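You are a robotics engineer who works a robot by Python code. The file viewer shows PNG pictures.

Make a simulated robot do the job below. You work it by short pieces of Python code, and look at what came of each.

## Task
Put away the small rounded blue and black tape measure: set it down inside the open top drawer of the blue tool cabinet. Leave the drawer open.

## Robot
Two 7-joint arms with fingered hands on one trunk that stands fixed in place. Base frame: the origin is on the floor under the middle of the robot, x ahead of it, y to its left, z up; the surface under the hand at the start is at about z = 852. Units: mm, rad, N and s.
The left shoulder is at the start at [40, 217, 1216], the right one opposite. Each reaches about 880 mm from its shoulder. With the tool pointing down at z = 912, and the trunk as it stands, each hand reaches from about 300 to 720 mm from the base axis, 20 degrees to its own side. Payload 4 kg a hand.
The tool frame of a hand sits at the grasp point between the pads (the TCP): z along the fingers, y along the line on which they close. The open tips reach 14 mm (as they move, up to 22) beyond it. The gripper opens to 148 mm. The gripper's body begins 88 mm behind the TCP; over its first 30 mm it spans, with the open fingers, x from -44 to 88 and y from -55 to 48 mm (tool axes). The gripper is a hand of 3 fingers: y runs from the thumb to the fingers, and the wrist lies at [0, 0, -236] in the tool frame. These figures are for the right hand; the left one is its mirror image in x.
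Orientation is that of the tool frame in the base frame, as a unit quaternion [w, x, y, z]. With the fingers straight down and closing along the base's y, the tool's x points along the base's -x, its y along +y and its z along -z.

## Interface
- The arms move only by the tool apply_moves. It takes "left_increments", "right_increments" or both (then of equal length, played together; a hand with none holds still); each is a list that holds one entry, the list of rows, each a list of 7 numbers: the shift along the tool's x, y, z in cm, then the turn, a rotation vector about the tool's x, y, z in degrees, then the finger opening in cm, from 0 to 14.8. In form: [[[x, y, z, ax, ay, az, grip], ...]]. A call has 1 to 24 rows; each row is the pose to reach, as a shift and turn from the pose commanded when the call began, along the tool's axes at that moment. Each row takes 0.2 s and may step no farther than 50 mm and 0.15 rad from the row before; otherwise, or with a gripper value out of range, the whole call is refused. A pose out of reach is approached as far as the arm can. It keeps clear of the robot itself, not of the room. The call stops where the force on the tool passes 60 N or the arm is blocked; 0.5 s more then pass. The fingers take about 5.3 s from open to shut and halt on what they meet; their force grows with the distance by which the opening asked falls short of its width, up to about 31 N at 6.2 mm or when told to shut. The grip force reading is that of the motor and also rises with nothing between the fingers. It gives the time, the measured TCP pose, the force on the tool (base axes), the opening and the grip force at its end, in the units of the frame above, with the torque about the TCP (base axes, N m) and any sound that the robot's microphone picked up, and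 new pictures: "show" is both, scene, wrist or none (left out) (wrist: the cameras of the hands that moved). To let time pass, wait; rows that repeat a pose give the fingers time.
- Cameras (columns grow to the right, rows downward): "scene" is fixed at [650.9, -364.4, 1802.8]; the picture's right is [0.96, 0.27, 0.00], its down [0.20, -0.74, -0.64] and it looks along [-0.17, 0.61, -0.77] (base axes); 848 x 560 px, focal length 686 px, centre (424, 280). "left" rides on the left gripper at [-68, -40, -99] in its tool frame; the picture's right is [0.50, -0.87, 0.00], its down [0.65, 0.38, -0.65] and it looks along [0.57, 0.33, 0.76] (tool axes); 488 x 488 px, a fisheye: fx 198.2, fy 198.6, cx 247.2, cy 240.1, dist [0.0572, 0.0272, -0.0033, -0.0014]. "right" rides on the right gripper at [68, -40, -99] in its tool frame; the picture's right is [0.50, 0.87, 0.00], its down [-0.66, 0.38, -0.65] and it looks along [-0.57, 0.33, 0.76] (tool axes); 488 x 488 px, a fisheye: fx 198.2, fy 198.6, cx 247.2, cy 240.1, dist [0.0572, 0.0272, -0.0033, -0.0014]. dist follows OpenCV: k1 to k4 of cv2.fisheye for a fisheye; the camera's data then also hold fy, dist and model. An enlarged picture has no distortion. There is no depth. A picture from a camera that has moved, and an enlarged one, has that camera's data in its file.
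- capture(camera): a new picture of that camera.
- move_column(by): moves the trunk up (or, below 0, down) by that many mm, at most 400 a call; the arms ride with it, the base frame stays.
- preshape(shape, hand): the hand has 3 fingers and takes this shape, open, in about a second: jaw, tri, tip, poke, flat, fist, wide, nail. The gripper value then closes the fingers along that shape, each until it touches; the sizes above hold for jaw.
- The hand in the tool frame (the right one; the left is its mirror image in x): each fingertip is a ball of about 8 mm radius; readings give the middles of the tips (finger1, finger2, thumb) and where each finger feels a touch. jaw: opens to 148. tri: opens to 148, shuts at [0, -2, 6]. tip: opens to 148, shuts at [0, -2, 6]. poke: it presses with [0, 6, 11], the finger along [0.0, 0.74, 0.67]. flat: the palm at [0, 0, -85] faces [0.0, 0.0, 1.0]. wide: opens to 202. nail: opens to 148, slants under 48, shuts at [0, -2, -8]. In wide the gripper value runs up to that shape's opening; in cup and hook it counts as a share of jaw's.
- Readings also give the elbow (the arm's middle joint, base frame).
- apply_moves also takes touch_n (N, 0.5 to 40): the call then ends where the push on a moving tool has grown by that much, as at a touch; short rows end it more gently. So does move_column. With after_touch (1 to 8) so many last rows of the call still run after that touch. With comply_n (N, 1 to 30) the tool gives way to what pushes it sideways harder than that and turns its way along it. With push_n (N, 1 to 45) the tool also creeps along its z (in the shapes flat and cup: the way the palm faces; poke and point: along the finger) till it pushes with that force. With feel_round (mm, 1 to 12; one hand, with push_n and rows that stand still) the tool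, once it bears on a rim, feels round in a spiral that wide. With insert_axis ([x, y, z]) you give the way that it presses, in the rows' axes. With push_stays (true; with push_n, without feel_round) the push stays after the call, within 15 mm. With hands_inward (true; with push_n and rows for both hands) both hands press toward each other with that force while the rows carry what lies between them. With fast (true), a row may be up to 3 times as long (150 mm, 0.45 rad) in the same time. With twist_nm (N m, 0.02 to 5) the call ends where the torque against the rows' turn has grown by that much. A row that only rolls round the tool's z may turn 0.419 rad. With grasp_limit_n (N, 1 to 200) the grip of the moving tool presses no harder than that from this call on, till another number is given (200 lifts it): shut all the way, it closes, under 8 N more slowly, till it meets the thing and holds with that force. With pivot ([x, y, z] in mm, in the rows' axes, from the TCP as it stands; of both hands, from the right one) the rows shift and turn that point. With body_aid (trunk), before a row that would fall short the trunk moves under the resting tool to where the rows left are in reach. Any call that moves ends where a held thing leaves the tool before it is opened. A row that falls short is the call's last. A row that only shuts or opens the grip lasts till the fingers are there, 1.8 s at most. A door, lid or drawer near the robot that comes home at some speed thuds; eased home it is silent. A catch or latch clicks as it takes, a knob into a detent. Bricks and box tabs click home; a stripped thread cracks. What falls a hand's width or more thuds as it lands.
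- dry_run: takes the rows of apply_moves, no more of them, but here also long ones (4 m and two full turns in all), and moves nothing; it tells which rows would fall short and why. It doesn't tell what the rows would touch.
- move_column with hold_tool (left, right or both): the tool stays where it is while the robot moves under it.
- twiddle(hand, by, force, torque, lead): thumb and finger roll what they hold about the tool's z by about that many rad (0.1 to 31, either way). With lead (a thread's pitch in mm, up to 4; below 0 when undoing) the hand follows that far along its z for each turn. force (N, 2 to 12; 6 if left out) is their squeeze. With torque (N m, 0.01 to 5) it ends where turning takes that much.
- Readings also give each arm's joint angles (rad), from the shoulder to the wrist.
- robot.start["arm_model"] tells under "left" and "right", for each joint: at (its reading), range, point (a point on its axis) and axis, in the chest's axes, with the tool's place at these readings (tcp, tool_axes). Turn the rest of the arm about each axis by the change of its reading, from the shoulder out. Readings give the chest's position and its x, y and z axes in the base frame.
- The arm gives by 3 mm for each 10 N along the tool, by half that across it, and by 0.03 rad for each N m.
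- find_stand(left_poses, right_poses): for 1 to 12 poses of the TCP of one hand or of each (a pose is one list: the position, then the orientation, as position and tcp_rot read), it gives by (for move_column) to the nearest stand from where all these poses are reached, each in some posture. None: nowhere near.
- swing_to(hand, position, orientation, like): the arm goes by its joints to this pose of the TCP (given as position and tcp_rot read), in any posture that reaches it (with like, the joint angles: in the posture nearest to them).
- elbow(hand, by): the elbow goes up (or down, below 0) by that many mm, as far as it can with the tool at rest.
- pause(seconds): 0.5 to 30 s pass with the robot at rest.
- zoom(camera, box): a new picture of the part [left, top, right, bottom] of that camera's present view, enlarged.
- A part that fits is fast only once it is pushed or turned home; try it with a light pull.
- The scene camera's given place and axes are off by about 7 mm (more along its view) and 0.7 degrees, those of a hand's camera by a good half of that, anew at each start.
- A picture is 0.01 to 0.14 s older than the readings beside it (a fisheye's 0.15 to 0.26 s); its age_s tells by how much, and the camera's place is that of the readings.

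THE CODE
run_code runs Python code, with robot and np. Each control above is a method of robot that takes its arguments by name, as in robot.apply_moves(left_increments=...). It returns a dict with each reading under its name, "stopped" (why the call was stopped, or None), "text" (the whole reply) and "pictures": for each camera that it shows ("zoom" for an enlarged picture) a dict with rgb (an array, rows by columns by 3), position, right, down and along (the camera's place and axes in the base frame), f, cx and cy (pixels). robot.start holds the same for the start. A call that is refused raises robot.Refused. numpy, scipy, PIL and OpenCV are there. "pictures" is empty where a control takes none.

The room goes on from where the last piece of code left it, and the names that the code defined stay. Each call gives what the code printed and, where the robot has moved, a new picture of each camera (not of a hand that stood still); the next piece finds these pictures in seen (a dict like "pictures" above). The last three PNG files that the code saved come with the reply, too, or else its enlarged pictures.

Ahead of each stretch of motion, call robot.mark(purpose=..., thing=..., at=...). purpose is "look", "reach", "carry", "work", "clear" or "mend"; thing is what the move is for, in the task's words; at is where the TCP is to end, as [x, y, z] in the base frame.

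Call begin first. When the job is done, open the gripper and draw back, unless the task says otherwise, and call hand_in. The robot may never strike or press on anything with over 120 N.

Request:
begin()

```text
The code runs in /workdir/runs/start0.
time: 0.0
left_position: [361.0, 378.0, 1132.3]
left_tcp_rot: [0.0, 0.0, 1.0, -0.001]
left_ft_force: [-1.0, -0.7, -0.5]
left_wrist_torque: [-0.03, -0.01, 0.02]
left_finger_gap: 147.8
left_finger_force: 0.0
left_shape: jaw
left_fingertips: [[-70.5, 40.9, 6.1], [70.4, 40.8, 5.8], [0.0, -81.7, 5.3]]
left_joint angles: [-0.3, 2.082, 0.475, 2.077, -1.618, 1.737, -1.431]
left_elbow: [123.4, 530.1, 1393.2]
right_position: [452.0, -18.9, 1167.5]
right_tcp_rot: [-0.001, 0.0, 1.0, 0.001]
right_ft_force: [0.3, -0.3, 0.0]
right_wrist_torque: [0.03, -0.02, -0.02]
right_finger_gap: 148.0
right_finger_force: 0.0
right_shape: jaw
right_fingertips: [[71.1, 41.2, 6.0], [-70.8, 40.9, 6.6], [0.5, -81.7, 6.0]]
right_joint angles: [1.909, 0.267, -1.429, 1.628, -2.011, 2.213, 2.204]
right_elbow: [376.7, -284.9, 1340.2]
trunk travel left (down, up): [-386.0, 119.0]
chest position: [4.8, 2.6, 1215.7]
chest axes: [[1.0, 0.0, -0.0039], [0.0, 1.0, -0.0016], [0.0039, 0.0016, 1.0]]
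at 0 s; pictures: scene, right, left
```

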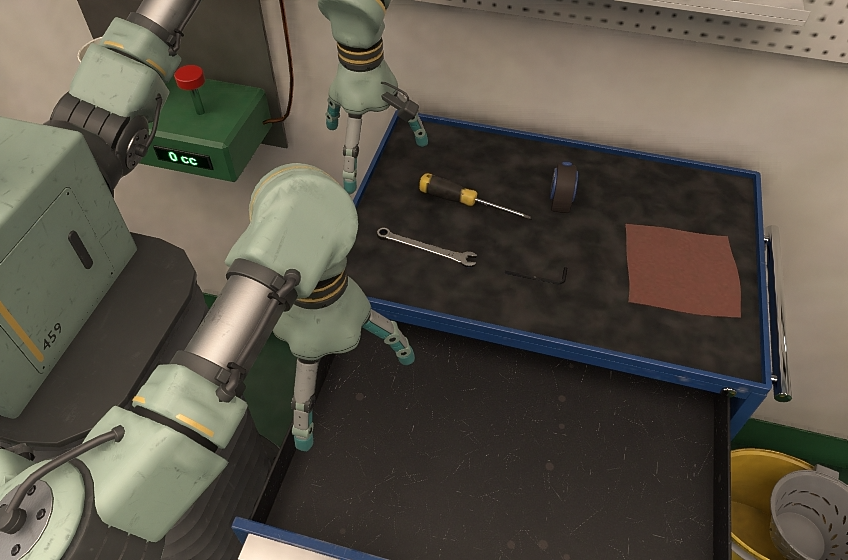

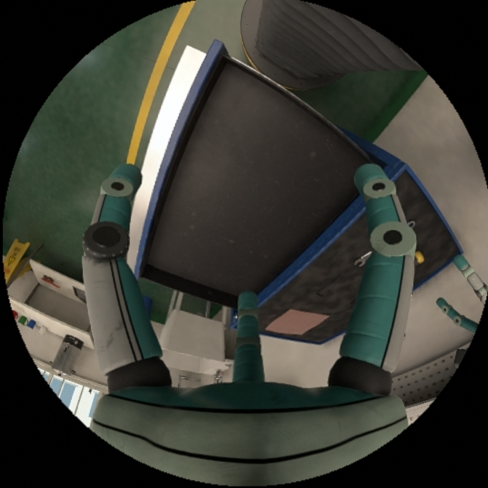

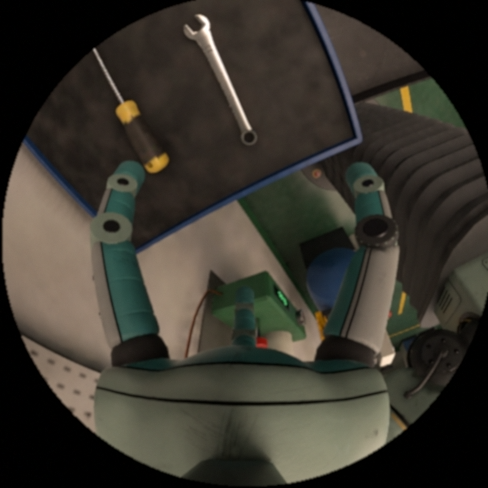

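```python
import json
s=robot.start
print(s.keys())
for k,p in s['pictures'].items():
    print(k,{a:b for a,b in p.items() if a!='rgb'})
print(s['arm_model'])
z=robot.zoom(camera='scene',box=[520,145,610,225])
print({a:b for a,b in z['pictures']['zoom'].items() if a!='rgb'})
```

```text
dict_keys(['stopped', 'text', 'time', 'left_position', 'left_tcp_rot', 'left_ft_force', 'left_wrist_torque', 'left_finger_gap', 'left_finger_force', 'left_shape', 'left_fingertips', 'left_joint angles', 'left_elbow', 'right_position', 'right_tcp_rot', 'right_ft_force', 'right_wrist_torque', 'right_finger_gap', 'right_finger_force', 'right_shape', 'right_fingertips', 'right_joint angles', 'right_elbow', 'trunk travel left (down, up)', 'chest position', 'chest axes', 'pictures', 'arm_model'])
scene {'position': array([ 650.9, -364.4, 1802.8]), 'right': array([0.9642, 0.265 , 0.    ]), 'down': array([ 0.2047, -0.7449, -0.635 ]), 'along': array([-0.1683,  0.6123, -0.7725]), 'f': 686.0, 'cx': 424.0, 'cy': 280.0, 'age_s': 0.029}
right {'position': array([ 383.3,  -59. , 1267.6]), 'right': array([-0.5   ,  0.8661, -0.    ]), 'down': array([0.6563, 0.3789, 0.6525]), 'along': array([ 0.5652,  0.3262, -0.7578]), 'f': 198.2, 'cx': 247.2, 'cy': 240.1, 'fy': 198.6, 'dist': array([ 0.0572,  0.0272, -0.0033, -0.0014]), 'model': 'fisheye', 'age_s': 0.226}
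left {'position': array([ 429.1,  338.6, 1231.5]), 'right': array([-4.984e-01, -8.670e-01,  5.000e-04]), 'down': array([-0.6562,  0.3777,  0.6532]), 'along': array([-0.5665,  0.3252, -0.7572]), 'f': 198.2, 'cx': 247.2, 'cy': 240.1, 'fy': 198.6, 'dist': array([ 0.0572,  0.0272, -0.0033, -0.0014]), 'model': 'fisheye', 'age_s': 0.184}
{'left': {'at': [-0.3002, 2.082, 0.47403, 2.07659, -1.61862, 1.73695, -1.4303], 'range': [[-1.15192, 2.96706], [-0.40143, 2.56563], [-2.56563, 2.56563], [0.03491, 2.51327], [-2.86234, 2.86234], [-2.86234, 2.86234], [-3.00197, 3.00197]], 'point': [[35.3, 144.5, 1.2], [35.3, 214.7, 1.3], [50.9, 310.1, 52.7], [116.5, 526.2, 176.3], [203.4, 491.0, 179.6], [350.2, 374.3, 156.6], [350.6, 374.4, 101.6]], 'axis': [[0.0, -1.0, -0.0016], [0.9564, 0.0005, -0.292], [-0.1428, -0.8715, -0.4692], [0.21, 0.4366, -0.8748], [-0.7769, 0.6177, 0.1218], [0.1162, 0.8566, 0.5028], [-0.0072, -0.002, 1.0]], 'slides': [False, False, False, False, False, False, False], 'tcp': [351.9, 374.8, -79.1], 'tool_axes': [[-1.0, -0.0017, -0.0072], [-0.0017, 1.0, 0.002], [0.0072, 0.002, -1.0]]}, 'right': {'at': [1.91009, 0.26669, -1.43012, 1.62752, -2.01097, 2.21325, 2.20505], 'range': [[-1.15192, 2.96706], [-0.40143, 2.56563], [-2.56563, 2.56563], [0.03491, 2.51327], [-2.86234, 2.86234], [-2.86234, 2.86234], [-3.00197, 3.00197]], 'point': [[35.3, -148.3, 0.7], [35.3, -218.5, 0.6], [134.8, -247.4, 36.1], [373.0, -286.2, 125.7], [413.7, -206.5, 153.8], [441.4, -23.6, 192.1], [441.7, -23.4, 137.1]], 'axis': [[0.0, -1.0, -0.0016], [0.3365, 0.0015, -0.9417], [0.9084, -0.2641, 0.3242], [-0.368, -0.1367, 0.9197], [0.1467, 0.9682, 0.2026], [-0.5102, 0.6988, -0.5014], [0.006, 0.0027, -1.0]], 'slides': [False, False, False, False, False, False, False], 'tcp': [442.8, -22.9, -43.6], 'tool_axes':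 [[-1.0, -0.0001, -0.006], [-0.0001, 1.0, 0.0027], [0.006, 0.0027, -1.0]]}}
{'position': array([ 650.9, -364.4, 1802.8]), 'right': array([0.9642, 0.265 , 0.    ]), 'down': array([ 0.2047, -0.7449, -0.635 ]), 'along': array([-0.1683,  0.6123, -0.7725]), 'f': 4801.8, 'cx': -563.0, 'cy': 945.0, 'age_s': 0.029}
at 0 s; pictures: 002_zoom.png
```

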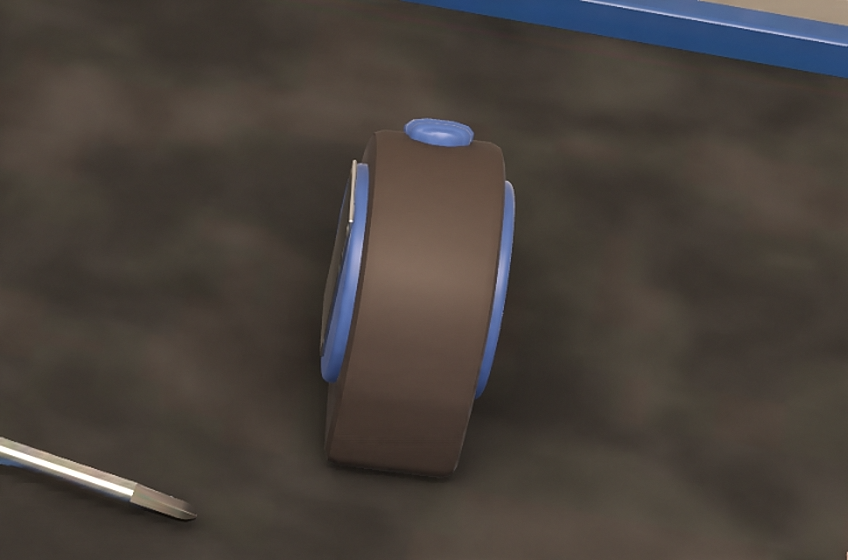

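```python
import cv2
from PIL import Image
from scipy.spatial.transform import Rotation as Rot
def ray(p,u,v):
    if p.get('model')=='fisheye':
        K=np.array([[p['f'],0,p['cx']],[0,p['fy'],p['cy']],[0,0,1]])
        xy=cv2.fisheye.undistortPoints(np.array([[[u,v]]],float),K,np.array(p['dist'],float))[0,0]
    else:
        xy=((u-p['cx'])/p['f'],(v-p['cy'])/p['f'])
    d=xy[0]*np.array(p['right'])+xy[1]*np.array(p['down'])+np.array(p['along'])
    return np.array(p['position'],float),d/np.linalg.norm(d)
def onz(p,u,v,z):
    o,d=ray(p,u,v); return o+d*(z-o[2])/d[2]
def tri(*rs):
    A=np.zeros((3,3));b=np.zeros(3)
    for o,d in rs:
        M=np.eye(3)-np.outer(d,d);A+=M;b+=M@o
    x=np.linalg.solve(A,b)
    return x,[np.linalg.norm(np.cross(x-o,d)) for o,d in rs]
def proj(p,X):
    X=np.array(X,float)-p['position']
    c=np.array([X@p['right'],X@p['down'],X@p['along']])
    if p.get('model')=='fisheye':
        r=np.hypot(c[0],c[1]);th=np.arctan2(r,c[2]);k=p['dist']
        td=th*(1+k[0]*th**2+k[1]*th**4+k[2]*th**6+k[3]*th**8)
        return np.array([p['cx']+p['f']*td*c[0]/r,p['cy']+p['fy']*td*c[1]/r])
    return np.array([p['cx']+p['f']*c[0]/c[2],p['cy']+p['f']*c[1]/c[2]])
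P0=s['pictures']
for k in ['scene','left','right']:
    im=Image.fromarray(P0[k]['rgb']); f=2 if k=='scene' else 3
    im.resize((im.width*f,im.height*f),Image.LANCZOS).save(k+'_big.png')
```

```text
at 0 s; pictures: scene_big.png, left_big.png, right_big.png
```

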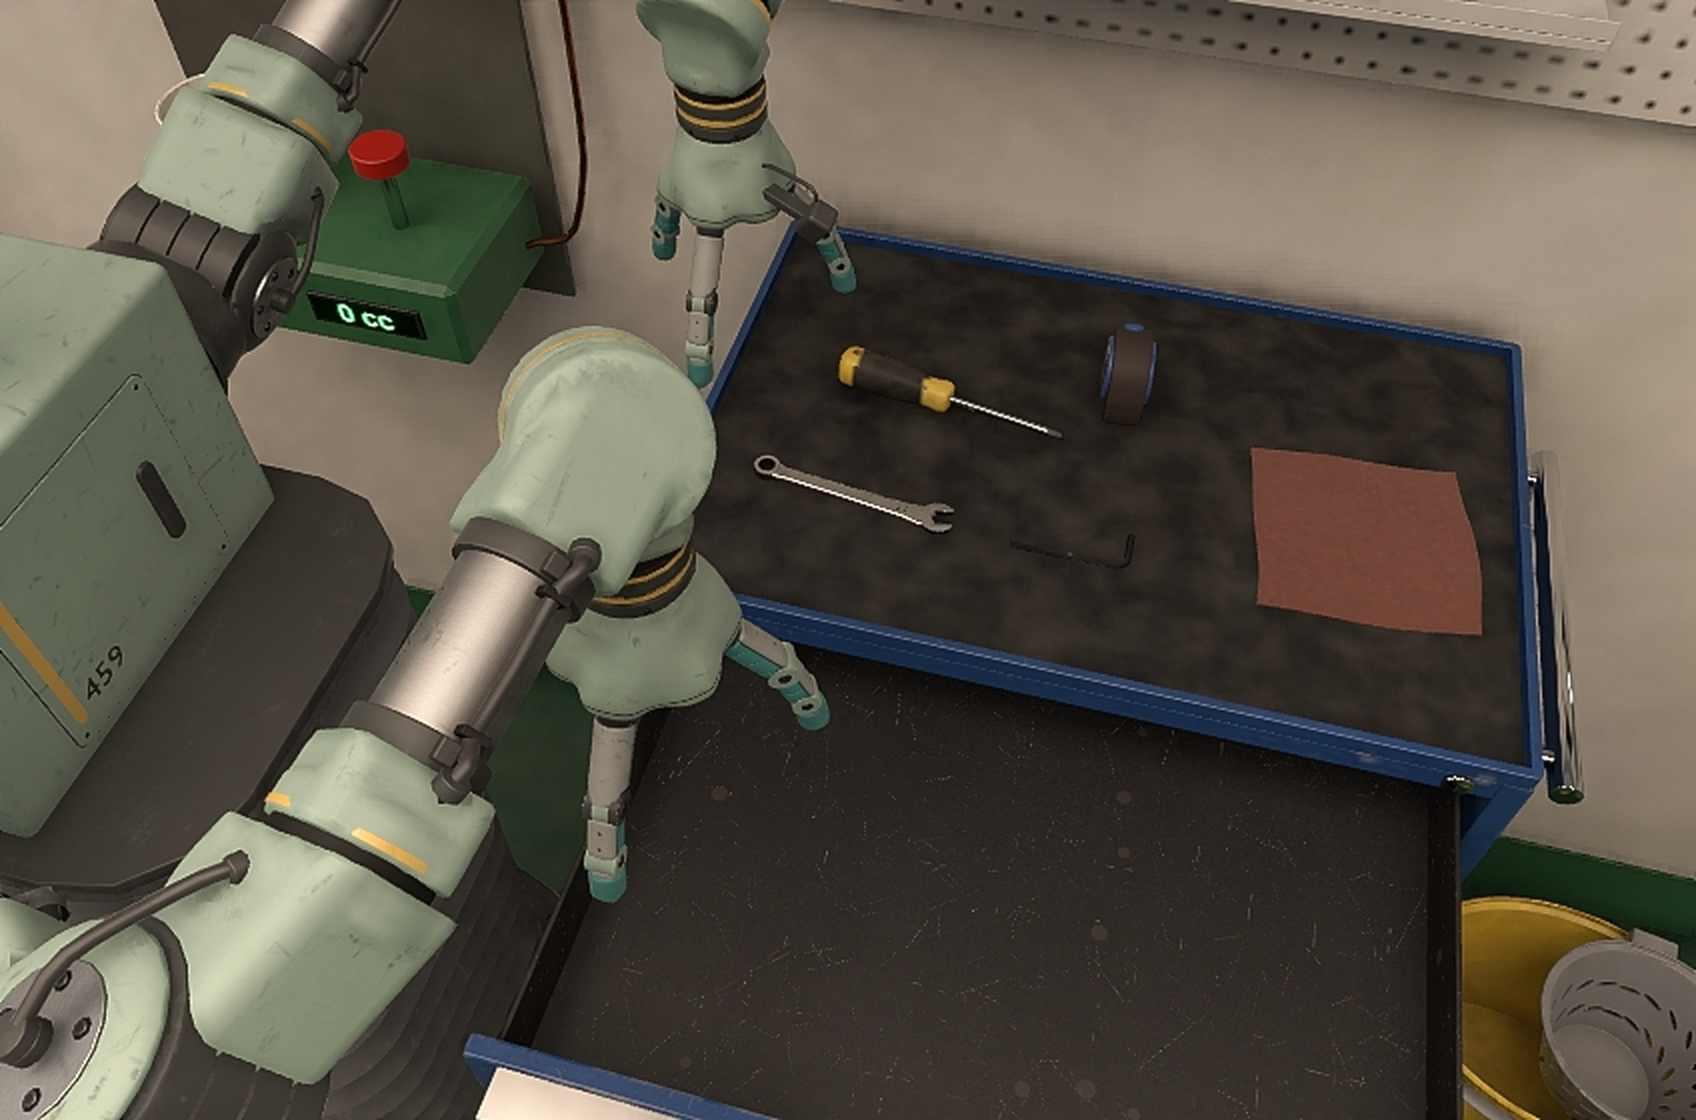

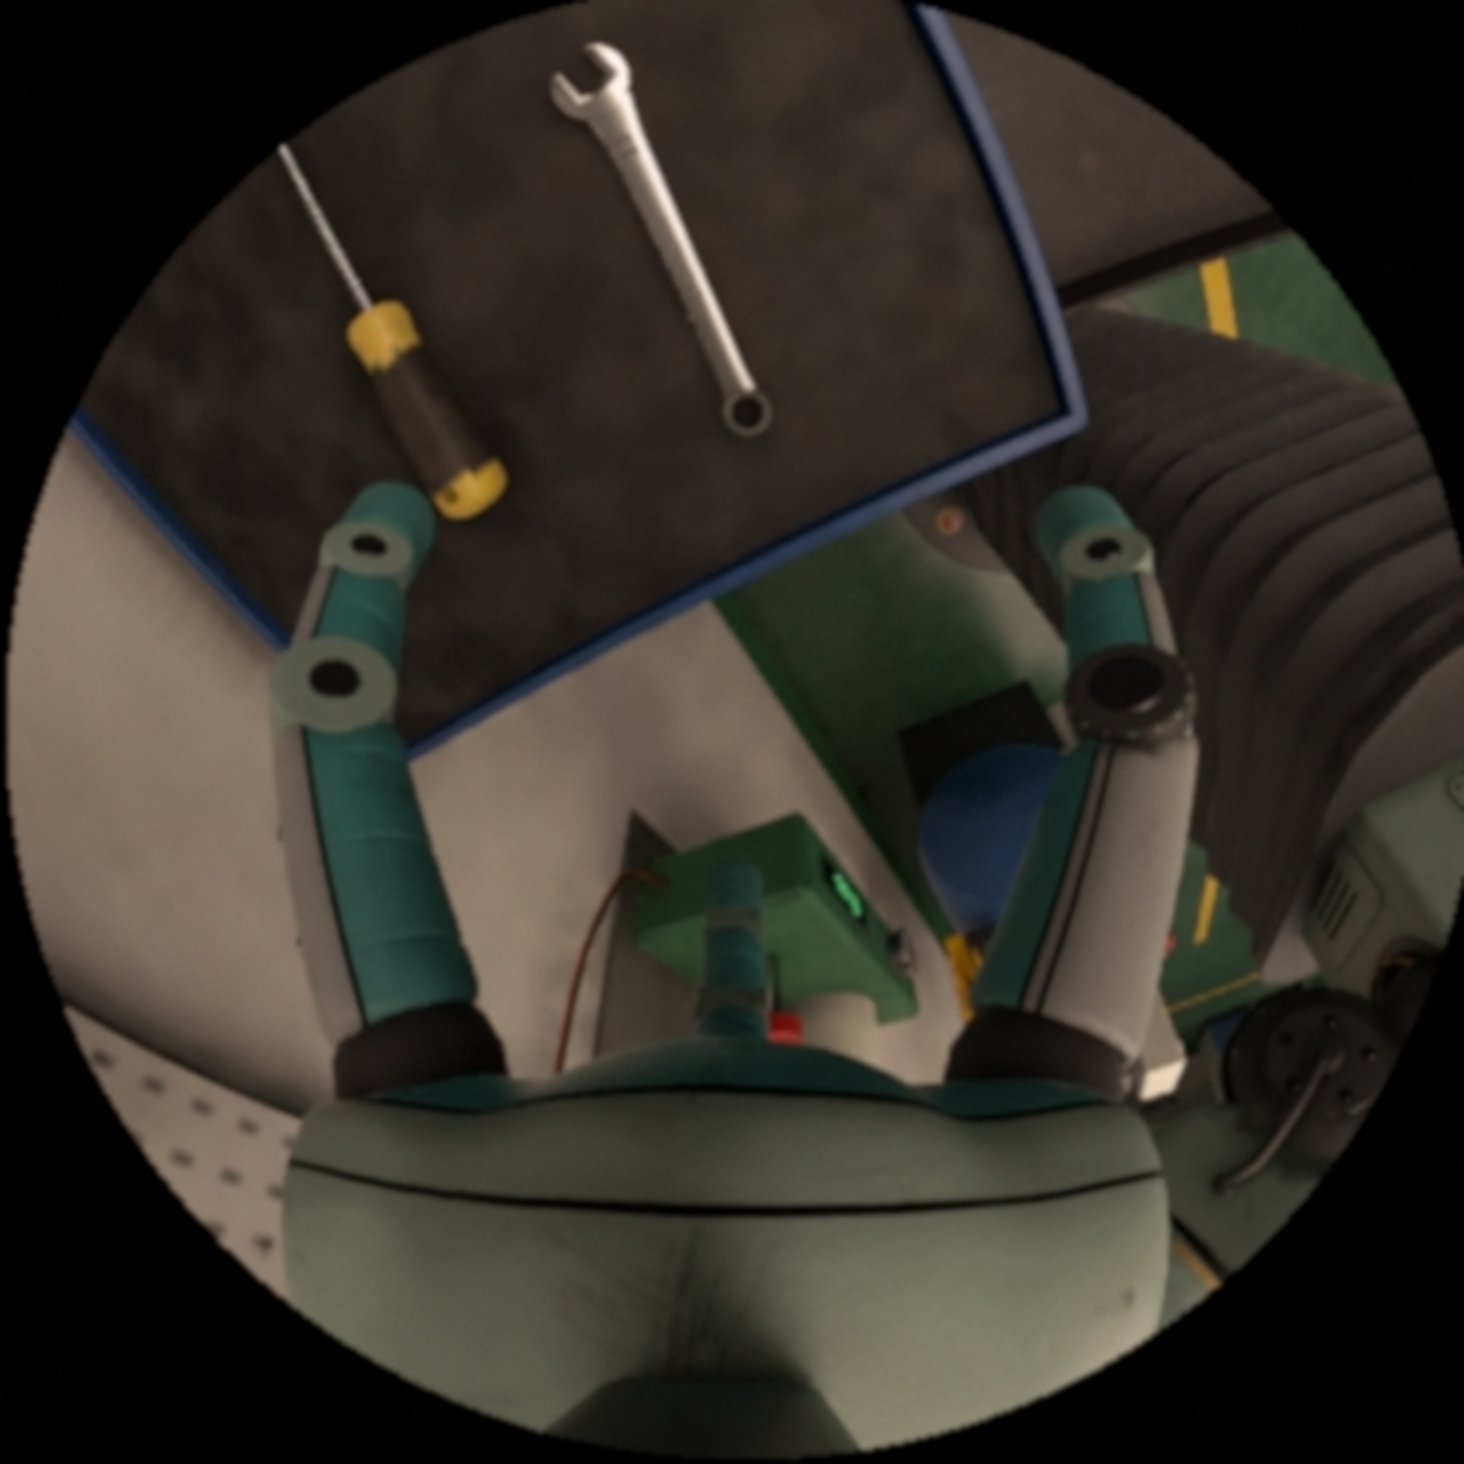

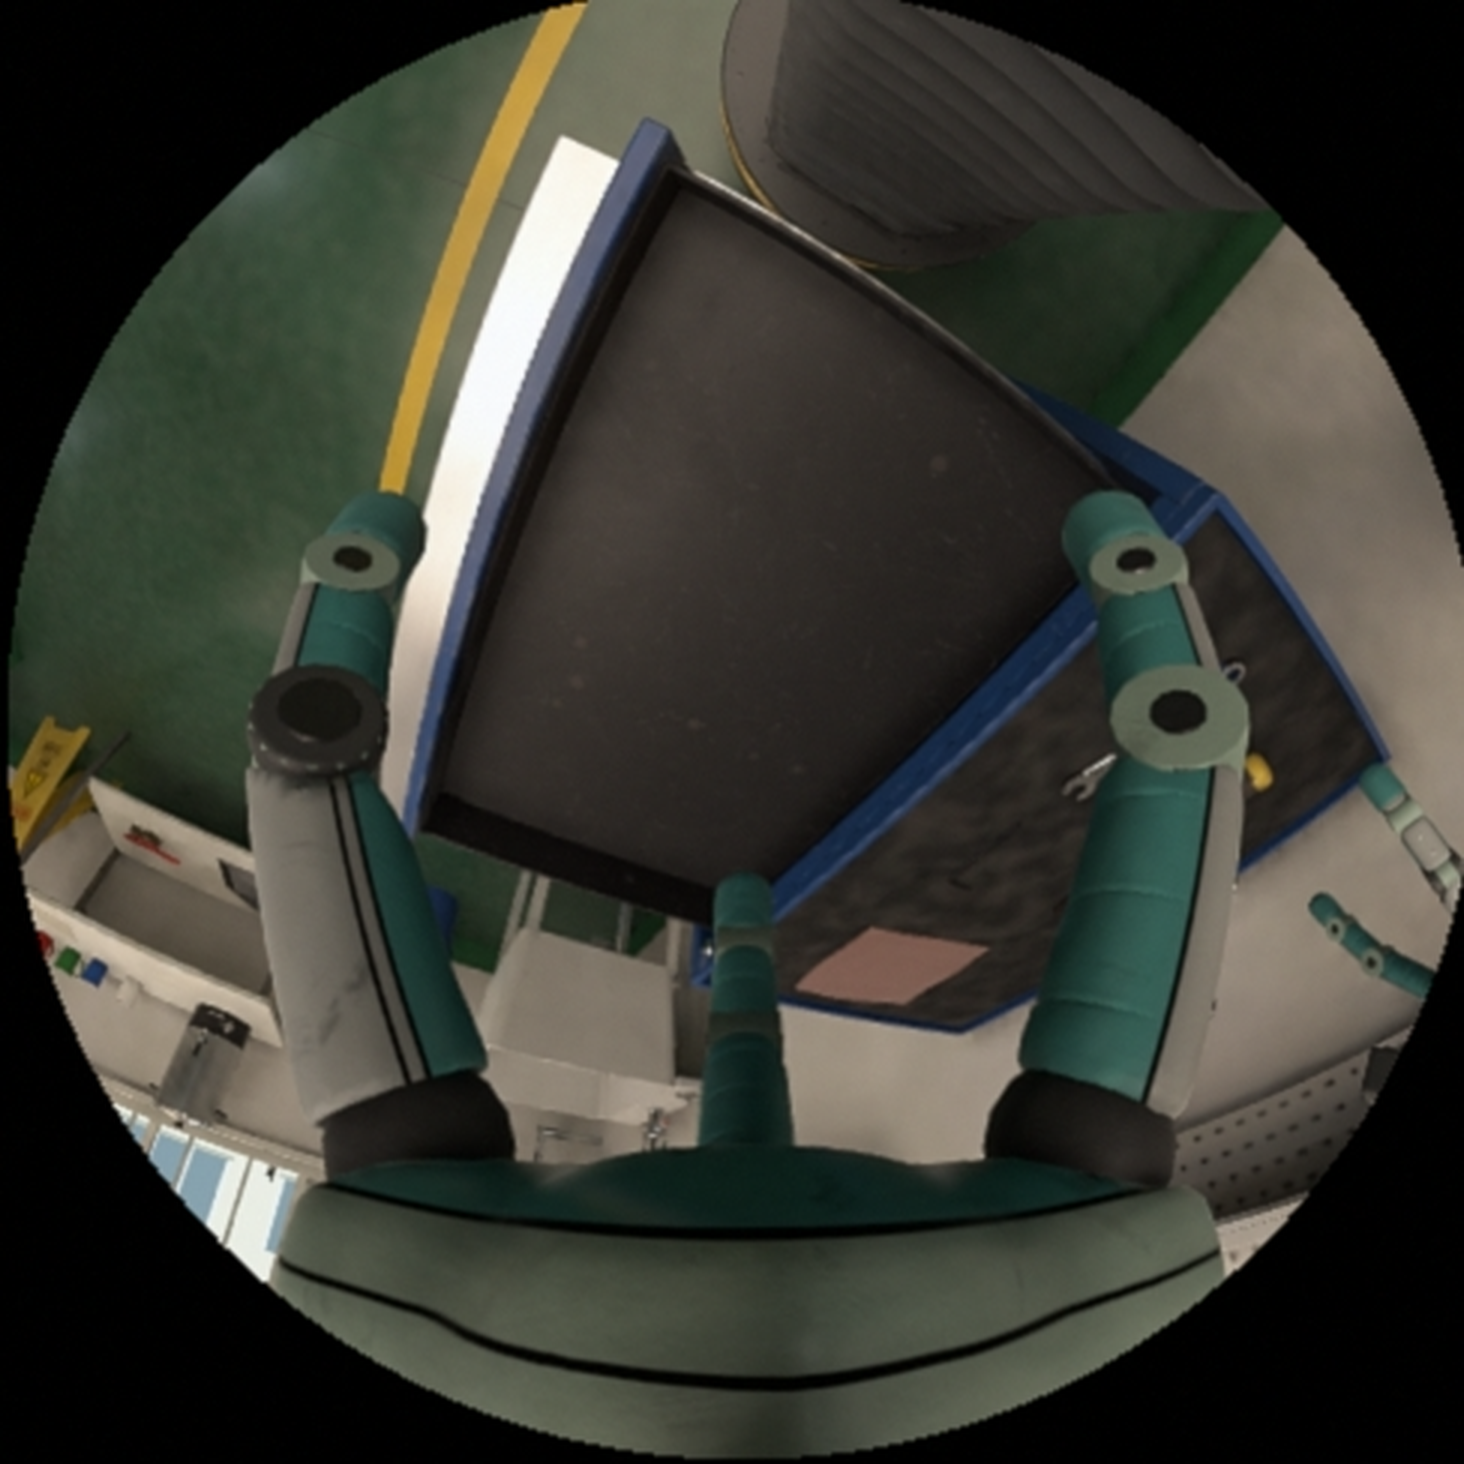

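```python
S=lambda u,v: ray(P0['scene'],u/2,v/2)
L=lambda u,v: ray(P0['left'],u/3,v/3)
R=lambda u,v: ray(P0['right'],u/3,v/3)
np.set_printoptions(precision=1,suppress=True)
feat={
'ring':(S(767,465),L(747,411)),
'ring SR':(S(767,465),R(1233,673)),
'ring LR':(L(747,411),R(1233,673)),
'jaw':(S(935,517),L(597,88)),
'jaw SR':(S(935,517),R(1082,783)),
'jaw LR':(L(597,88),R(1082,783)),
'sd neck':(S(952,399),L(368,309)),
'sand NL':(S(1258,603),R(873,928)),
'sand FL':(S(1252,449),R(990,950)),
'sand FR':(S(1455,473),R(905,1004)),
'sand NR':(S(1482,634),R(796,989)),
'cab FR':(S(1520,345),R(962,1033)),
'cab NL LR':(L(1085,425),R(1218,492)),
'spot1':(S(719,793),R(938,463)),
'spot2':(S(1098,933),R(696,723)),
'spot3':(S(1123,797),R(797,770)),
'spot4':(S(1022,1090),R(581,642)),
'spot5':(S(1086,1089),R(577,682)),
'drawer front corner':(S(466,1052),R(645,118)),
}
for k,r in feat.items():
    x,e=tri(*r);print(k,x,np.array(e))
# fingertips in scene
def T(r,h):
    q=r[h+'_tcp_rot'];return np.array(r[h+'_position'],float),Rot.from_quat([q[1],q[2],q[3],q[0]])
for h in ['left','right']:
    p,Rm=T(s,h)
    for t in s[h+'_fingertips']:
        X=p+Rm.apply(t);print(h,X,proj(P0['scene'],X)*2, proj(P0[h],X)*3)
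```

```text
ring [383.8 361.3 987.2] [0.9 0.9]
ring SR [378.6 378.9 962.9] [4.2 4.2]
ring LR [381.6 363.1 970.4] [0.1 0.1]
jaw [522.8 347.9 977.2] [4.5 4.5]
jaw SR [527.4 356.4 964.1] [5.4 5.4]
jaw LR [525.2 345.8 965.5] [2.3 2.3]
sd neck [509.7 466.8 991.5] [4.9 4.9]
sand NL [785.  334.1 966.9] [5.1 5.1]
sand FL [767.4 499.6 967. ] [4.6 4.6]
sand FR [932.5 515.8 965.4] [6.1 6.1]
sand NR [950.1 349.5 966. ] [5.1 5.1]
cab FR [990.2 692.6 966.6] [7.1 7.1]
cab NL LR [309.8 225.8 968.4] [1.1 1.1]
spot1 [413.4 116.6 873.3] [5.1 5.1]
spot2 [712.8  86.9 860.7] [4.8 4.8]
spot3 [715.  200.1 863.8] [5.9 5.9]
spot4 [679.7 -38.3 863.9] [4.4 4.4]
spot5 [721.1 -26.5 863.6] [4.7 4.7]
drawer front corner [ 339.5 -133.7  950.5] [1.8 1.8]
left [ 431.5  418.9 1126.1] [842.8 297.7] [388.9 520.4]
left [ 290.6  418.8 1126.4] [667.4 266.1] [739.9 886.7]
left [ 361.   296.3 1127.2] [701.1 387.7] [1095.3  522.2]
right [ 380.9   22.3 1161.7] [569.4 672.5] [1095.3  523.1]
right [ 522.8   22.  1160.8] [809.6 730.3] [742.9 885. ]
right [ 451.5 -100.6 1161.3] [604.9 897.7] [394.6 520.3]
at 0 s; pictures: none, as the robot has not moved
```

```python
from PIL import ImageDraw
def zo(cam,box):
    return robot.zoom(camera=cam,box=box)['pictures']['zoom']
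Z1=zo('scene',[305,100,455,200])
Z2=zo('scene',[270,335,450,455])
Image.fromarray(Z1['rgb']).save('z1.png');Image.fromarray(Z2['rgb']).save('z2.png')
for h,Z in [('left',Z1),('right',Z2)]:
    p,Rm=T(s,h)
    print(Z['f'],Z['cx'],Z['cy'])
    for t in s[h+'_fingertips']:
        X=p+Rm.apply(t);print(h,X,proj(Z,X), 8*Z['f']/((X-Z['position'])@Z['along']))
```

```text
3841.4 670.4 1008.0
left [ 431.5  418.9 1126.1] [655.7 273.6] 29.57002159717039
left [ 290.6  418.8 1126.4] [164.8 185.1] 28.91832538296488
left [ 361.   296.3 1127.2] [259.  525.6] 31.51078775673286
3201.2 722.7 -256.7
right [ 380.9   22.3 1161.7] [72.7  5.8] 32.940200068002746
right [ 522.8   22.  1160.8] [633.  140.6] 33.961553395834244
right [ 451.5 -100.6 1161.3] [155.5 531.3] 37.08188440882705
at 0 s; pictures: z1.png, z2.png
```

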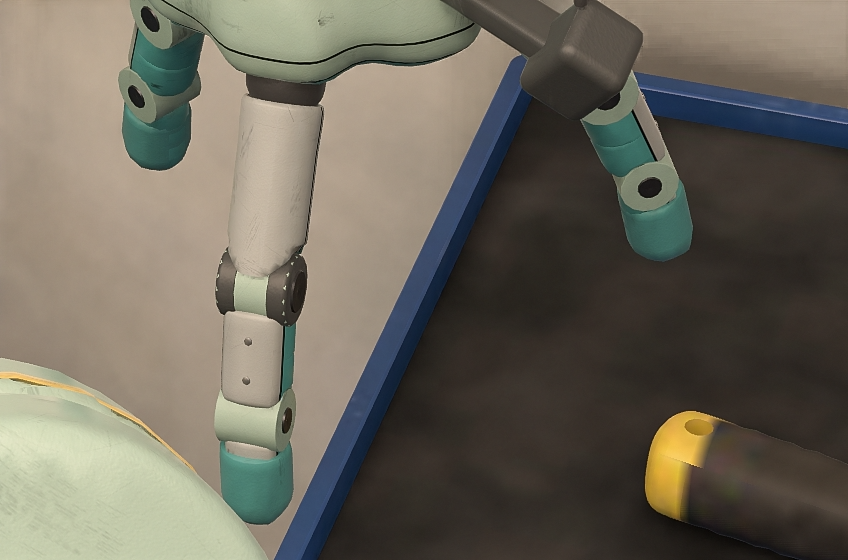

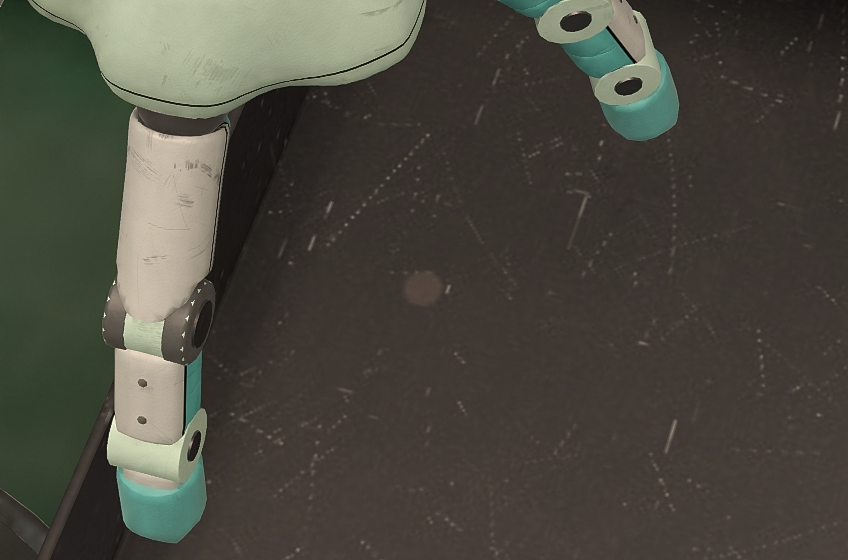

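```python
from scipy.optimize import least_squares
def adj(p,x):
    q=dict(p);Rr=Rot.from_rotvec(x[3:6])
    q['position']=np.array(p['position'])+x[:3]
    for k in ['right','down','along']: q[k]=Rr.apply(p[k])
    return q
def tips(r,h):
    p,Rm=T(r,h);return [p+Rm.apply(t) for t in r[h+'_fingertips']]
tl=tips(s,'left');tr=tips(s,'right')
known=[(Z1,tl[0],(660,231)),(Z1,tl[1],(157,140)),(Z1,tl[2],(257,492)),(Z2,tr[1],(643,107)),(Z2,tr[2],(161,505))]
obs={
'ring':dict(scene=(767,465),left=(747,411),right=(1233,673)),
'jaw':dict(scene=(935,517),left=(597,88),right=(1082,783)),
'neck':dict(scene=(952,399),left=(368,309)),
'sNL':dict(scene=(1258,603),right=(873,928)),
'sFL':dict(scene=(1252,449),right=(990,950)),
'sFR':dict(scene=(1455,473),right=(905,1004)),
'sNR':dict(scene=(1482,634),right=(796,989)),
'cFR':dict(scene=(1520,345),right=(962,1033)),
'cFL':dict(scene=(793,221),right=(1390,757)),
'cNL':dict(left=(1085,425),right=(1218,492)),
'p1':dict(scene=(719,793),right=(938,463)),
'p2':dict(scene=(1098,933),right=(696,723)),
'p3':dict(scene=(1123,797),right=(797,770)),
'p4':dict(scene=(1022,1090),right=(581,642)),
'p5':dict(scene=(1086,1089),right=(577,682)),
'dfc':dict(scene=(466,1052),right=(645,118)),
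}
sc=dict(scene=2,left=3,right=3);names=list(obs)
X0=np.array([tri(*[ray(P0[c],*(np.array(uv)/sc[c])) for c,uv in obs[n].items()])[0] for n in names])
def res(x):
    cam={c:x[6*i:6*i+6] for i,c in enumerate(['scene','left','right'])}
    X=dict(zip(names,x[18:].reshape(-1,3)));r=[]
    for c in cam:
        k=1 if c=='scene' else .6
        r+=list(cam[c][:3]/(5*k))+list(cam[c][3:]/(0.009*k))
    for Z,Xk,uv in known: r+=list((proj(adj(Z,cam['scene']),Xk)-uv)/6)
    for n in names:
        for c,uv in obs[n].items():
            r+=list((proj(adj(P0[c],cam[c]),X[n])-np.array(uv)/sc[c])/0.8)
    zs=[X[n][2] for n in ['sNL','sFL','sFR','sNR']]+[X['ring'][2]-4,X['jaw'][2]-4]
    r+=list((zs-np.mean(zs))/1.5)
    zs=[X[n][2] for n in ['p1','p2','p3','p4','p5']];r+=list((zs-np.mean(zs))/1)
    zs=[X[n][2] for n in ['cFR','cFL','cNL']];r+=list((zs-np.mean(zs))/1)
    return np.array(r)
o=least_squares(res,np.r_[np.zeros(18),X0.ravel()],x_scale=np.r_[[1,1,1,.002,.002,.002]*3,np.ones(X0.size)],loss='soft_l1')
cs=o.x[:6]
for i in range(3):print(o.x[6*i:6*i+3],np.degrees(o.x[6*i+3:6*i+6]).round(2).tolist())
for n,X in zip(names,o.x[18:].reshape(-1,3)):print(n,X)
print(o.fun)
ZT=adj(z['pictures']['zoom'],cs)
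```

```text
[-3.   1.2 -2.2] [-0.57, -0.11, -0.22]
[1.7 0.  1.2] [0.01, -0.12, 0.07]
[ 0.1  0.7 -1.6] [-0.05, -0.03, 0.03]
ring [382.2 363.9 967. ]
jaw [526.3 346.2 965.5]
neck [513.4 471.7 975.3]
sNL [784.7 329.  962.5]
sFL [766.7 492.  962.6]
sFR [930.9 507.9 962.3]
sNR [949.4 343.6 962.3]
cFR [986.  678.1 967.3]
cFL [309.9 679.2 967.5]
cNL [310.6 224.9 967.4]
p1 [412.8 119.1 856.6]
p2 [713.9  82.8 856.4]
p3 [716.2 197.8 856.6]
p4 [681.5 -41.6 856.5]
p5 [723.  -29.8 856.5]
dfc [ 336.8 -136.9  935.9]
[-0.6  0.2 -0.4 -1.1 -0.2 -0.4  0.6  0.   0.4  0.  -0.4  0.2  0.   0.2
 -0.5 -0.2 -0.1  0.1 -0.7  0.1  0.8  0.7  0.3 -0.9 -0.6  0.5  0.4 -0.3
  0.8  0.4  0.2  1.  -0.6 -0.1 -0.8  0.  -0.3 -0.6  0.7  0.1  0.2 -0.2
  0.2  0.   0.1 -0.1 -0.1 -0.3  0.  -0.3 -0.5 -0.6 -0.  -0.  -0.1  0.1
 -0.  -0.2 -0.4 -0.1 -0.1 -0.  -0.2  0.8  0.2 -0.   0.1 -0.4 -0.1 -0.4
  0.4 -0.3  0.1  0.5  0.7  0.1 -0.2 -0.2 -0.5  0.3  0.1  0.2  0.5 -0.1
  0.  -0.1 -0.1 -0.  -0.  -0.  -0.   0.  -0.5 -0.  -0.   0.6  0.1  0.1
 -0.  -0.   0.4 -0.6  0.1 -0.1  0.1 -0.  -0.  -0.1  0.1  0.1]
at 0 s; pictures: none, as the robot has not moved
```

```python
for nm,uv,zs in [('baseL',(328,466),[960,965]),('baseR',(455,478),[960,965]),('topfarL',(375,131),[1005,1015,1025]),('topfarR',(503,146),[1005,1015,1025]),('button',(439,130),[1005,1015,1025]),
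 ('discL top',(362,163),[1005,1010,1015]),('discL bot',(328,382),[970,975,980]),('discR top',(510,181),[1005,1010,1015]),('discR bot',(480,398),[970,975,980]),('midL',(366,260),[1020,1025]),('midR',(497,275),[1020,1025])]:
    print(nm,[onz(ZT,*uv,zz) for zz in zs])
print(ray(ZT,420,280))
SC=adj(P0['scene'],cs)
print('sd tip',onz(SC,530,217,963),'hex',onz(SC,566,268,962))
for uv in [(1430/2,790/2),(1427/2,1110/2),(535/2,1040/2),(670/2,720/2)]:print(onz(SC,*uv,856))
print('cab NR',onz(SC,1540/2,780/2,967))
Z3=zo('scene',[400,0,848,200])
Image.fromarray(Z3['rgb']).save('z3.png')
im=z['pictures']['zoom']['rgb'].astype(float)
Image.fromarray((255*(im/255)**0.6).astype(np.uint8)[90:510,270:570]).resize((900,1260),Image.LANCZOS).save('z4.png')
```

```text
baseL [array([641.2, 491.7, 960. ]), array([641.3, 486.6, 965. ])]
baseR [array([671.7, 495.7, 960. ]), array([671.6, 490.6, 965. ])]
topfarL [array([ 635.6,  563.6, 1005. ]), array([ 635.8,  552. , 1015. ]), array([ 635.9,  540.3, 1025. ])]
topfarR [array([ 666.7,  566.3, 1005. ]), array([ 666.5,  554.6, 1015. ]), array([ 666.3,  543. , 1025. ])]
button [array([ 650.8,  568.1, 1005. ]), array([ 650.7,  556.4, 1015. ]), array([ 650.7,  544.7, 1025. ])]
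discL top [array([ 634.2,  551.2, 1005. ]), array([ 634.3,  545.4, 1010. ]), array([ 634.4,  539.7, 1015. ])]
discL bot [array([637. , 510.1, 970. ]), array([637.1, 504.9, 975. ]), array([637.2, 499.6, 980. ])]
discR top [array([ 670. ,  554.1, 1005. ]), array([ 669.9,  548.3, 1010. ]), array([ 669.7,  542.6, 1015. ])]
discR bot [array([673.7, 514.3, 970. ]), array([673.6, 509. , 975. ]), array([673.4, 503.7, 980. ])]
midL [array([ 640.3,  500.5, 1020. ]), array([ 640.3,  495. , 1025. ])]
midR [array([ 670.7,  503.4, 1020. ]), array([ 670.6,  497.9, 1025. ])]
(array([ 647.9, -363.2, 1800.6]), array([ 0. ,  0.7, -0.7]))
sd tip [608.4 466.5 963. ] hex [682.5 370.9 962. ]
[945.8 266.9 856. ]
[945.   16.2 856. ]
[351.  -95.9 856. ]
[352.9 173.  856. ]
cab NR [984.1 220.8 967. ]
at 0 s; pictures: z3.png, z4.png
```

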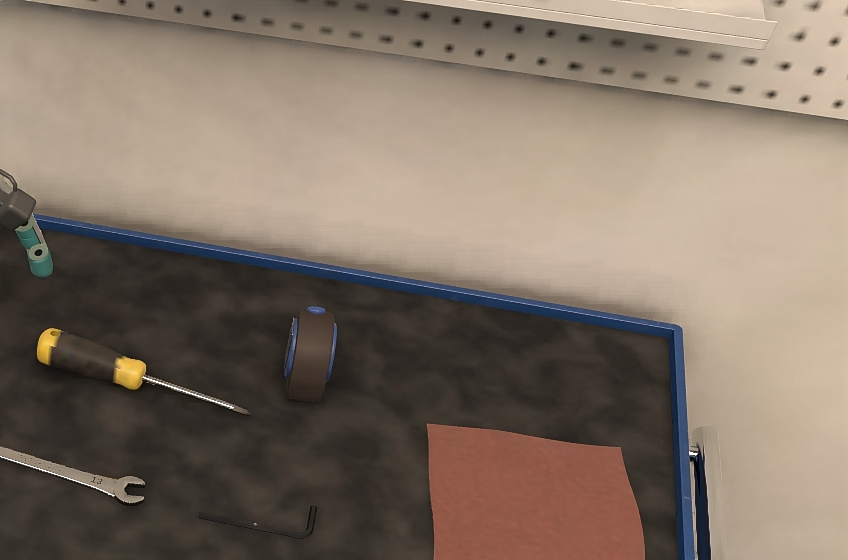

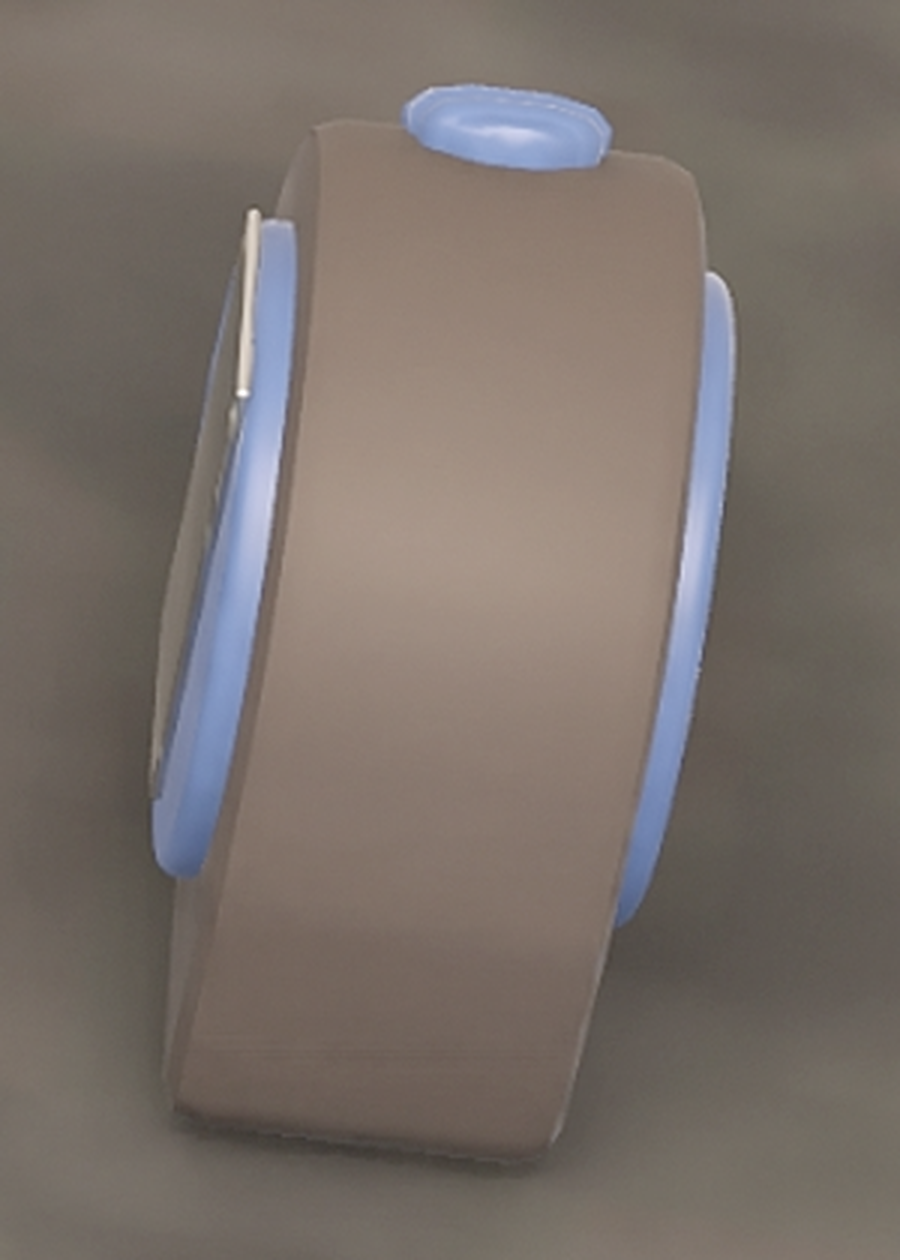

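```python
def Rgrasp(yaw,t,l):
    R0=Rot.from_matrix(np.array([[-1,0,0],[0,1,0],[0,0,-1.]]))
    return Rot.from_euler('z',yaw,degrees=True)*Rot.from_euler('x',t,degrees=True)*Rot.from_euler('y',-l,degrees=True)*R0
def wq(Rm):
    q=Rm.as_quat();return [float(q[3]),*map(float,q[:3])]
def rows(p0,R0,poses):
    return [[*map(float,R0.inv().apply(np.array(p)-p0)/10),*map(float,np.degrees((R0.inv()*Rm).as_rotvec())),float(g)/10] for p,Rm,g in poses]
C=np.array([653.5,527,993.])
Rg=Rgrasp(6,18,8)
print(Rg.as_matrix().round(2).tolist())
G=C+[0,0,6]-Rg.apply([0,13,12])
PRE=G-Rg.apply([0,0,85])
print(G,PRE,[np.linalg.norm(x+Rg.apply([0,0,-236])-[40,217,1216]) for x in (G,PRE)])
p0,R0=T(s,'left')
Rp=Rgrasp(-90,18,8)
PL=np.array([700,85,G[2]-105])
d=robot.dry_run(left_increments=[rows(p0,R0,[(PRE,Rg,85),(G,Rg,85),(G+[0,0,70],Rg,45),([685,280,G[2]+70],Rgrasp(-50,18,8),45),(PL+[0,0,150],Rp,45),(PL,Rp,45)])])
print(d['text'])
# wall shelf: heights of its edge for guessed y
for uv in [(610,0),(803,25),(430,0),(847,62)]:
    o_,d_=ray(SC,*uv);print(uv,[o_+d_*(y-o_[1])/d_[1] for y in (550,620,700,740)])
```

```text
[[-0.99, -0.1, 0.11], [-0.06, 0.95, 0.32], [-0.13, 0.31, -0.94]]
[ 653.5  510.9 1006.3] [ 644.5  483.8 1086.3] [np.float64(627.8268101358084), np.float64(617.1741718618338)]
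left hand would fall short: row 2, 3, 4, 5, 6 (row 2: joint 1, 2 at its end (1 is at the shoulder); short by 72.0 mm and 0.0 rad; another posture of the arm reaches the last pose; with body_aid the robot looks for a place from which the rows are in reach)
left fingertips at the last pose, as now bent (base frame): [[737.0, 14.0, 917.0], [743.0, 155.0, 899.0], [623.0, 84.0, 870.0]]
(610, 0) [array([ 661.2,  550. , 1314.6]), array([ 662.2,  620. , 1277.3]), array([ 663.4,  700. , 1234.7]), array([ 664. ,  740. , 1213.4])]
(803, 25) [array([ 908.2,  550. , 1315.8]), array([ 928.1,  620. , 1278.7]), array([ 950.9,  700. , 1236.2]), array([ 962.3,  740. , 1215. ])]
(430, 0) [array([ 409.3,  550. , 1278.3]), array([ 391. ,  620. , 1238.3]), array([ 370.1,  700. , 1192.6]), array([ 359.6,  740. , 1169.7])]
(847, 62) [array([ 980.5,  550. , 1273.6]), array([1006. ,  620. , 1233.2]), array([1035.1,  700. , 1187. ]), array([1049.7,  740. , 1164. ])]
at 0 s; pictures: scene
```

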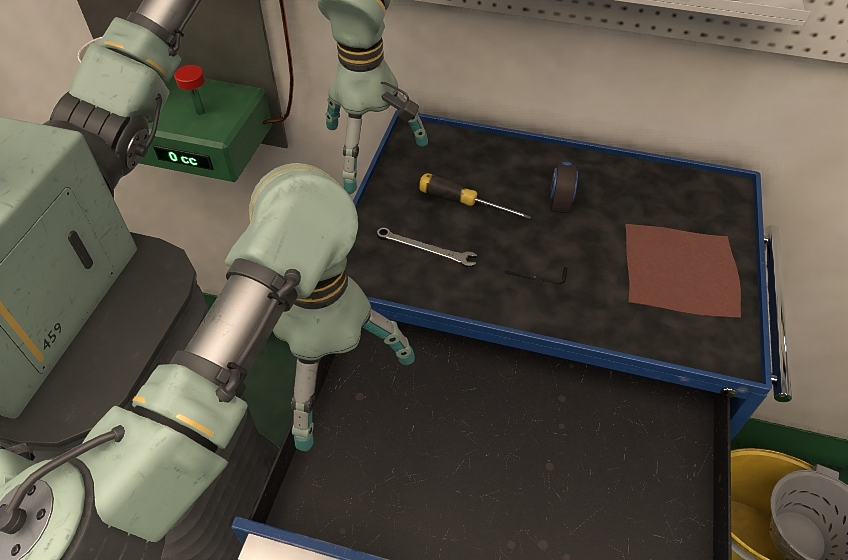

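```python
AM=s['arm_model']
def fk(q,h='left',chest=None):
    m=AM[h];Rr=np.eye(3);t=np.zeros(3);pts=[]
    for i in range(7):
        P=np.array(m['point'][i]);a=np.array(m['axis'][i]);a=a/np.linalg.norm(a)
        pts.append(Rr@P+t)
        Ri=Rot.from_rotvec(a*(q[i]-m['at'][i])).as_matrix()
        t=t+Rr@(P-Ri@P);Rr=Rr@Ri
    Cx=np.array(s['chest axes']).T;cp=np.array(s['chest position'] if chest is None else chest)
    return Cx@(Rr@np.array(m['tcp'])+t)+cp,Rot.from_matrix(Cx@Rr@np.array(m['tool_axes']).T),np.array(pts)@Cx.T+cp
q0=np.array(s['left_joint angles'])
print(fk(q0)[0],fk(q0)[2])
lo,hi=np.array(AM['left']['range']).T
def ik(p,Rm,qi,w=0.5,chest=None):
    def f(q):
        a,b,_=fk(q,chest=chest);return np.r_[a-p,300*(b*Rm.inv()).as_rotvec(),w*(q-qi)]
    r=least_squares(f,np.clip(qi,lo+.031,hi-.031),bounds=(lo+.03,hi-.03));return r.x,np.linalg.norm(r.fun[:6])
np.set_printoptions(precision=2,suppress=True,linewidth=160)
rng=np.random.default_rng(0)
sol=[]
for i in range(40):
    q,e=ik(G,Rg,rng.uniform(lo,hi) if i else q0)
    if e<2 or i==0: sol.append((q,e))
for q,e in sorted(sol,key=lambda a:a[0][0]):print(q,round(e,1),fk(q)[2][3])
for nm,a,b in [('red',(380,150),(785,1027)),('disp',(366,315),(846,892)),('corner',(470,362),(797,815)),('plate',(575,294),(633,810)),('cable',(530,243),(665,883))]:
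    print(nm,tri(ray(SC,a[0]/2,a[1]/2),L(*b)))
```

```text
[ 356.3  376.9 1134.9] [[  40.1  147.1 1216.5]
 [  40.1  217.3 1216.5]
 [  55.9  312.8 1267.7]
 [ 121.9  529.1 1390.7]
 [ 208.8  493.8 1393.8]
 [ 355.5  376.9 1370.6]
 [ 355.7  376.9 1315.6]]
[-1.12  2.54  0.45  1.01 -1.45  1.2  -1.65] 29.6 [ 328.99  414.46 1325.72]
[ 1.29  0.33  0.15  0.67  2.07  2.16 -2.69] 0.0 [ 378.85  339.03 1147.99]
[ 1.3   0.46 -0.3   0.67  0.9  -2.19  2.14] 0.0 [ 367.07  370.45 1154.07]
[ 1.31  0.25  0.41  0.67  0.12 -2.09  1.82] 0.0 [ 386.03  319.47 1152.02]
[ 1.31  0.25  0.42  0.67  0.1  -2.08  1.81] 0.0 [ 386.39  318.47 1152.39]
[ 1.33  0.22  0.54  0.67 -0.04 -2.04  1.75] 0.0 [ 389.31  310.4  1156.12]
[ 1.33  0.21  0.56  0.67 -0.07 -2.03  1.74] 0.0 [ 389.88  308.81 1157.02]
[ 1.42  0.6  -0.97  0.67  1.43 -2.03  2.26] 0.0 [ 354.29  403.19 1185.03]
[ 1.47  0.09  1.17  0.67  1.25  1.74 -2.73] 0.0 [ 400.71  277.74 1192.52]
[ 1.48  0.63 -1.19  0.67 -2.83  1.95 -2.14] 0.0 [ 351.83  409.07 1198.81]
[ 1.6   0.07  1.59  0.67 -1.33 -1.52  1.39] 0.0 [ 402.4   271.42 1225.45]
[ 1.6   0.64 -1.61  0.67 -2.43  1.79 -2.  ] 0.0 [ 349.96  412.69 1225.07]
[ 1.66  0.07  1.8   0.67 -1.59 -1.42  1.38] 0.0 [ 401.29  273.49 1242.05]
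[ 1.73  0.62 -2.03  0.67  2.09 -1.61  2.19] 0.0 [ 351.45  407.27 1251.72]
[ 1.74  0.11  2.08  0.67 -1.94 -1.3   1.4 ] 0.0 [ 397.82  281.75 1262.95]
[ 1.74  0.11  2.09  0.67  0.46  1.3  -2.47] 0.0 [ 397.66  282.14 1263.63]
[ 1.82  0.16  2.4   0.67 -2.34 -1.21  1.48] 0.0 [ 391.68  297.23 1281.88]
[ 1.84  0.53 -2.54  0.67  2.45 -1.4   2.06] 0.0 [ 357.88  388.43 1279.73]
[ 1.84  0.2   2.54  0.67 -0.02  1.19 -2.26] 0.0 [ 388.33  305.95 1288.29]
red (array([ -60.44,  578.74, 1038.86]), [np.float64(7.8087866025766814), np.float64(7.808786602576872)])
disp (array([-77.58, 506.8 , 900.45]), [np.float64(3.582918390938837), np.float64(3.5829183909388234)])
corner (array([ 21.47, 511.31, 862.12]), [np.float64(0.542705832937841), np.float64(0.5427058329376688)])
plate (array([ 44.29, 703.14, 794.62]), [np.float64(2.8388583311382662), np.float64(2.838858331138479)])
cable (array([ 28.99, 658.18, 897.34]), [np.float64(1.6262962725147005), np.float64(1.6262962725143861)])
at 0 s; pictures: none, as the robot has not moved
```

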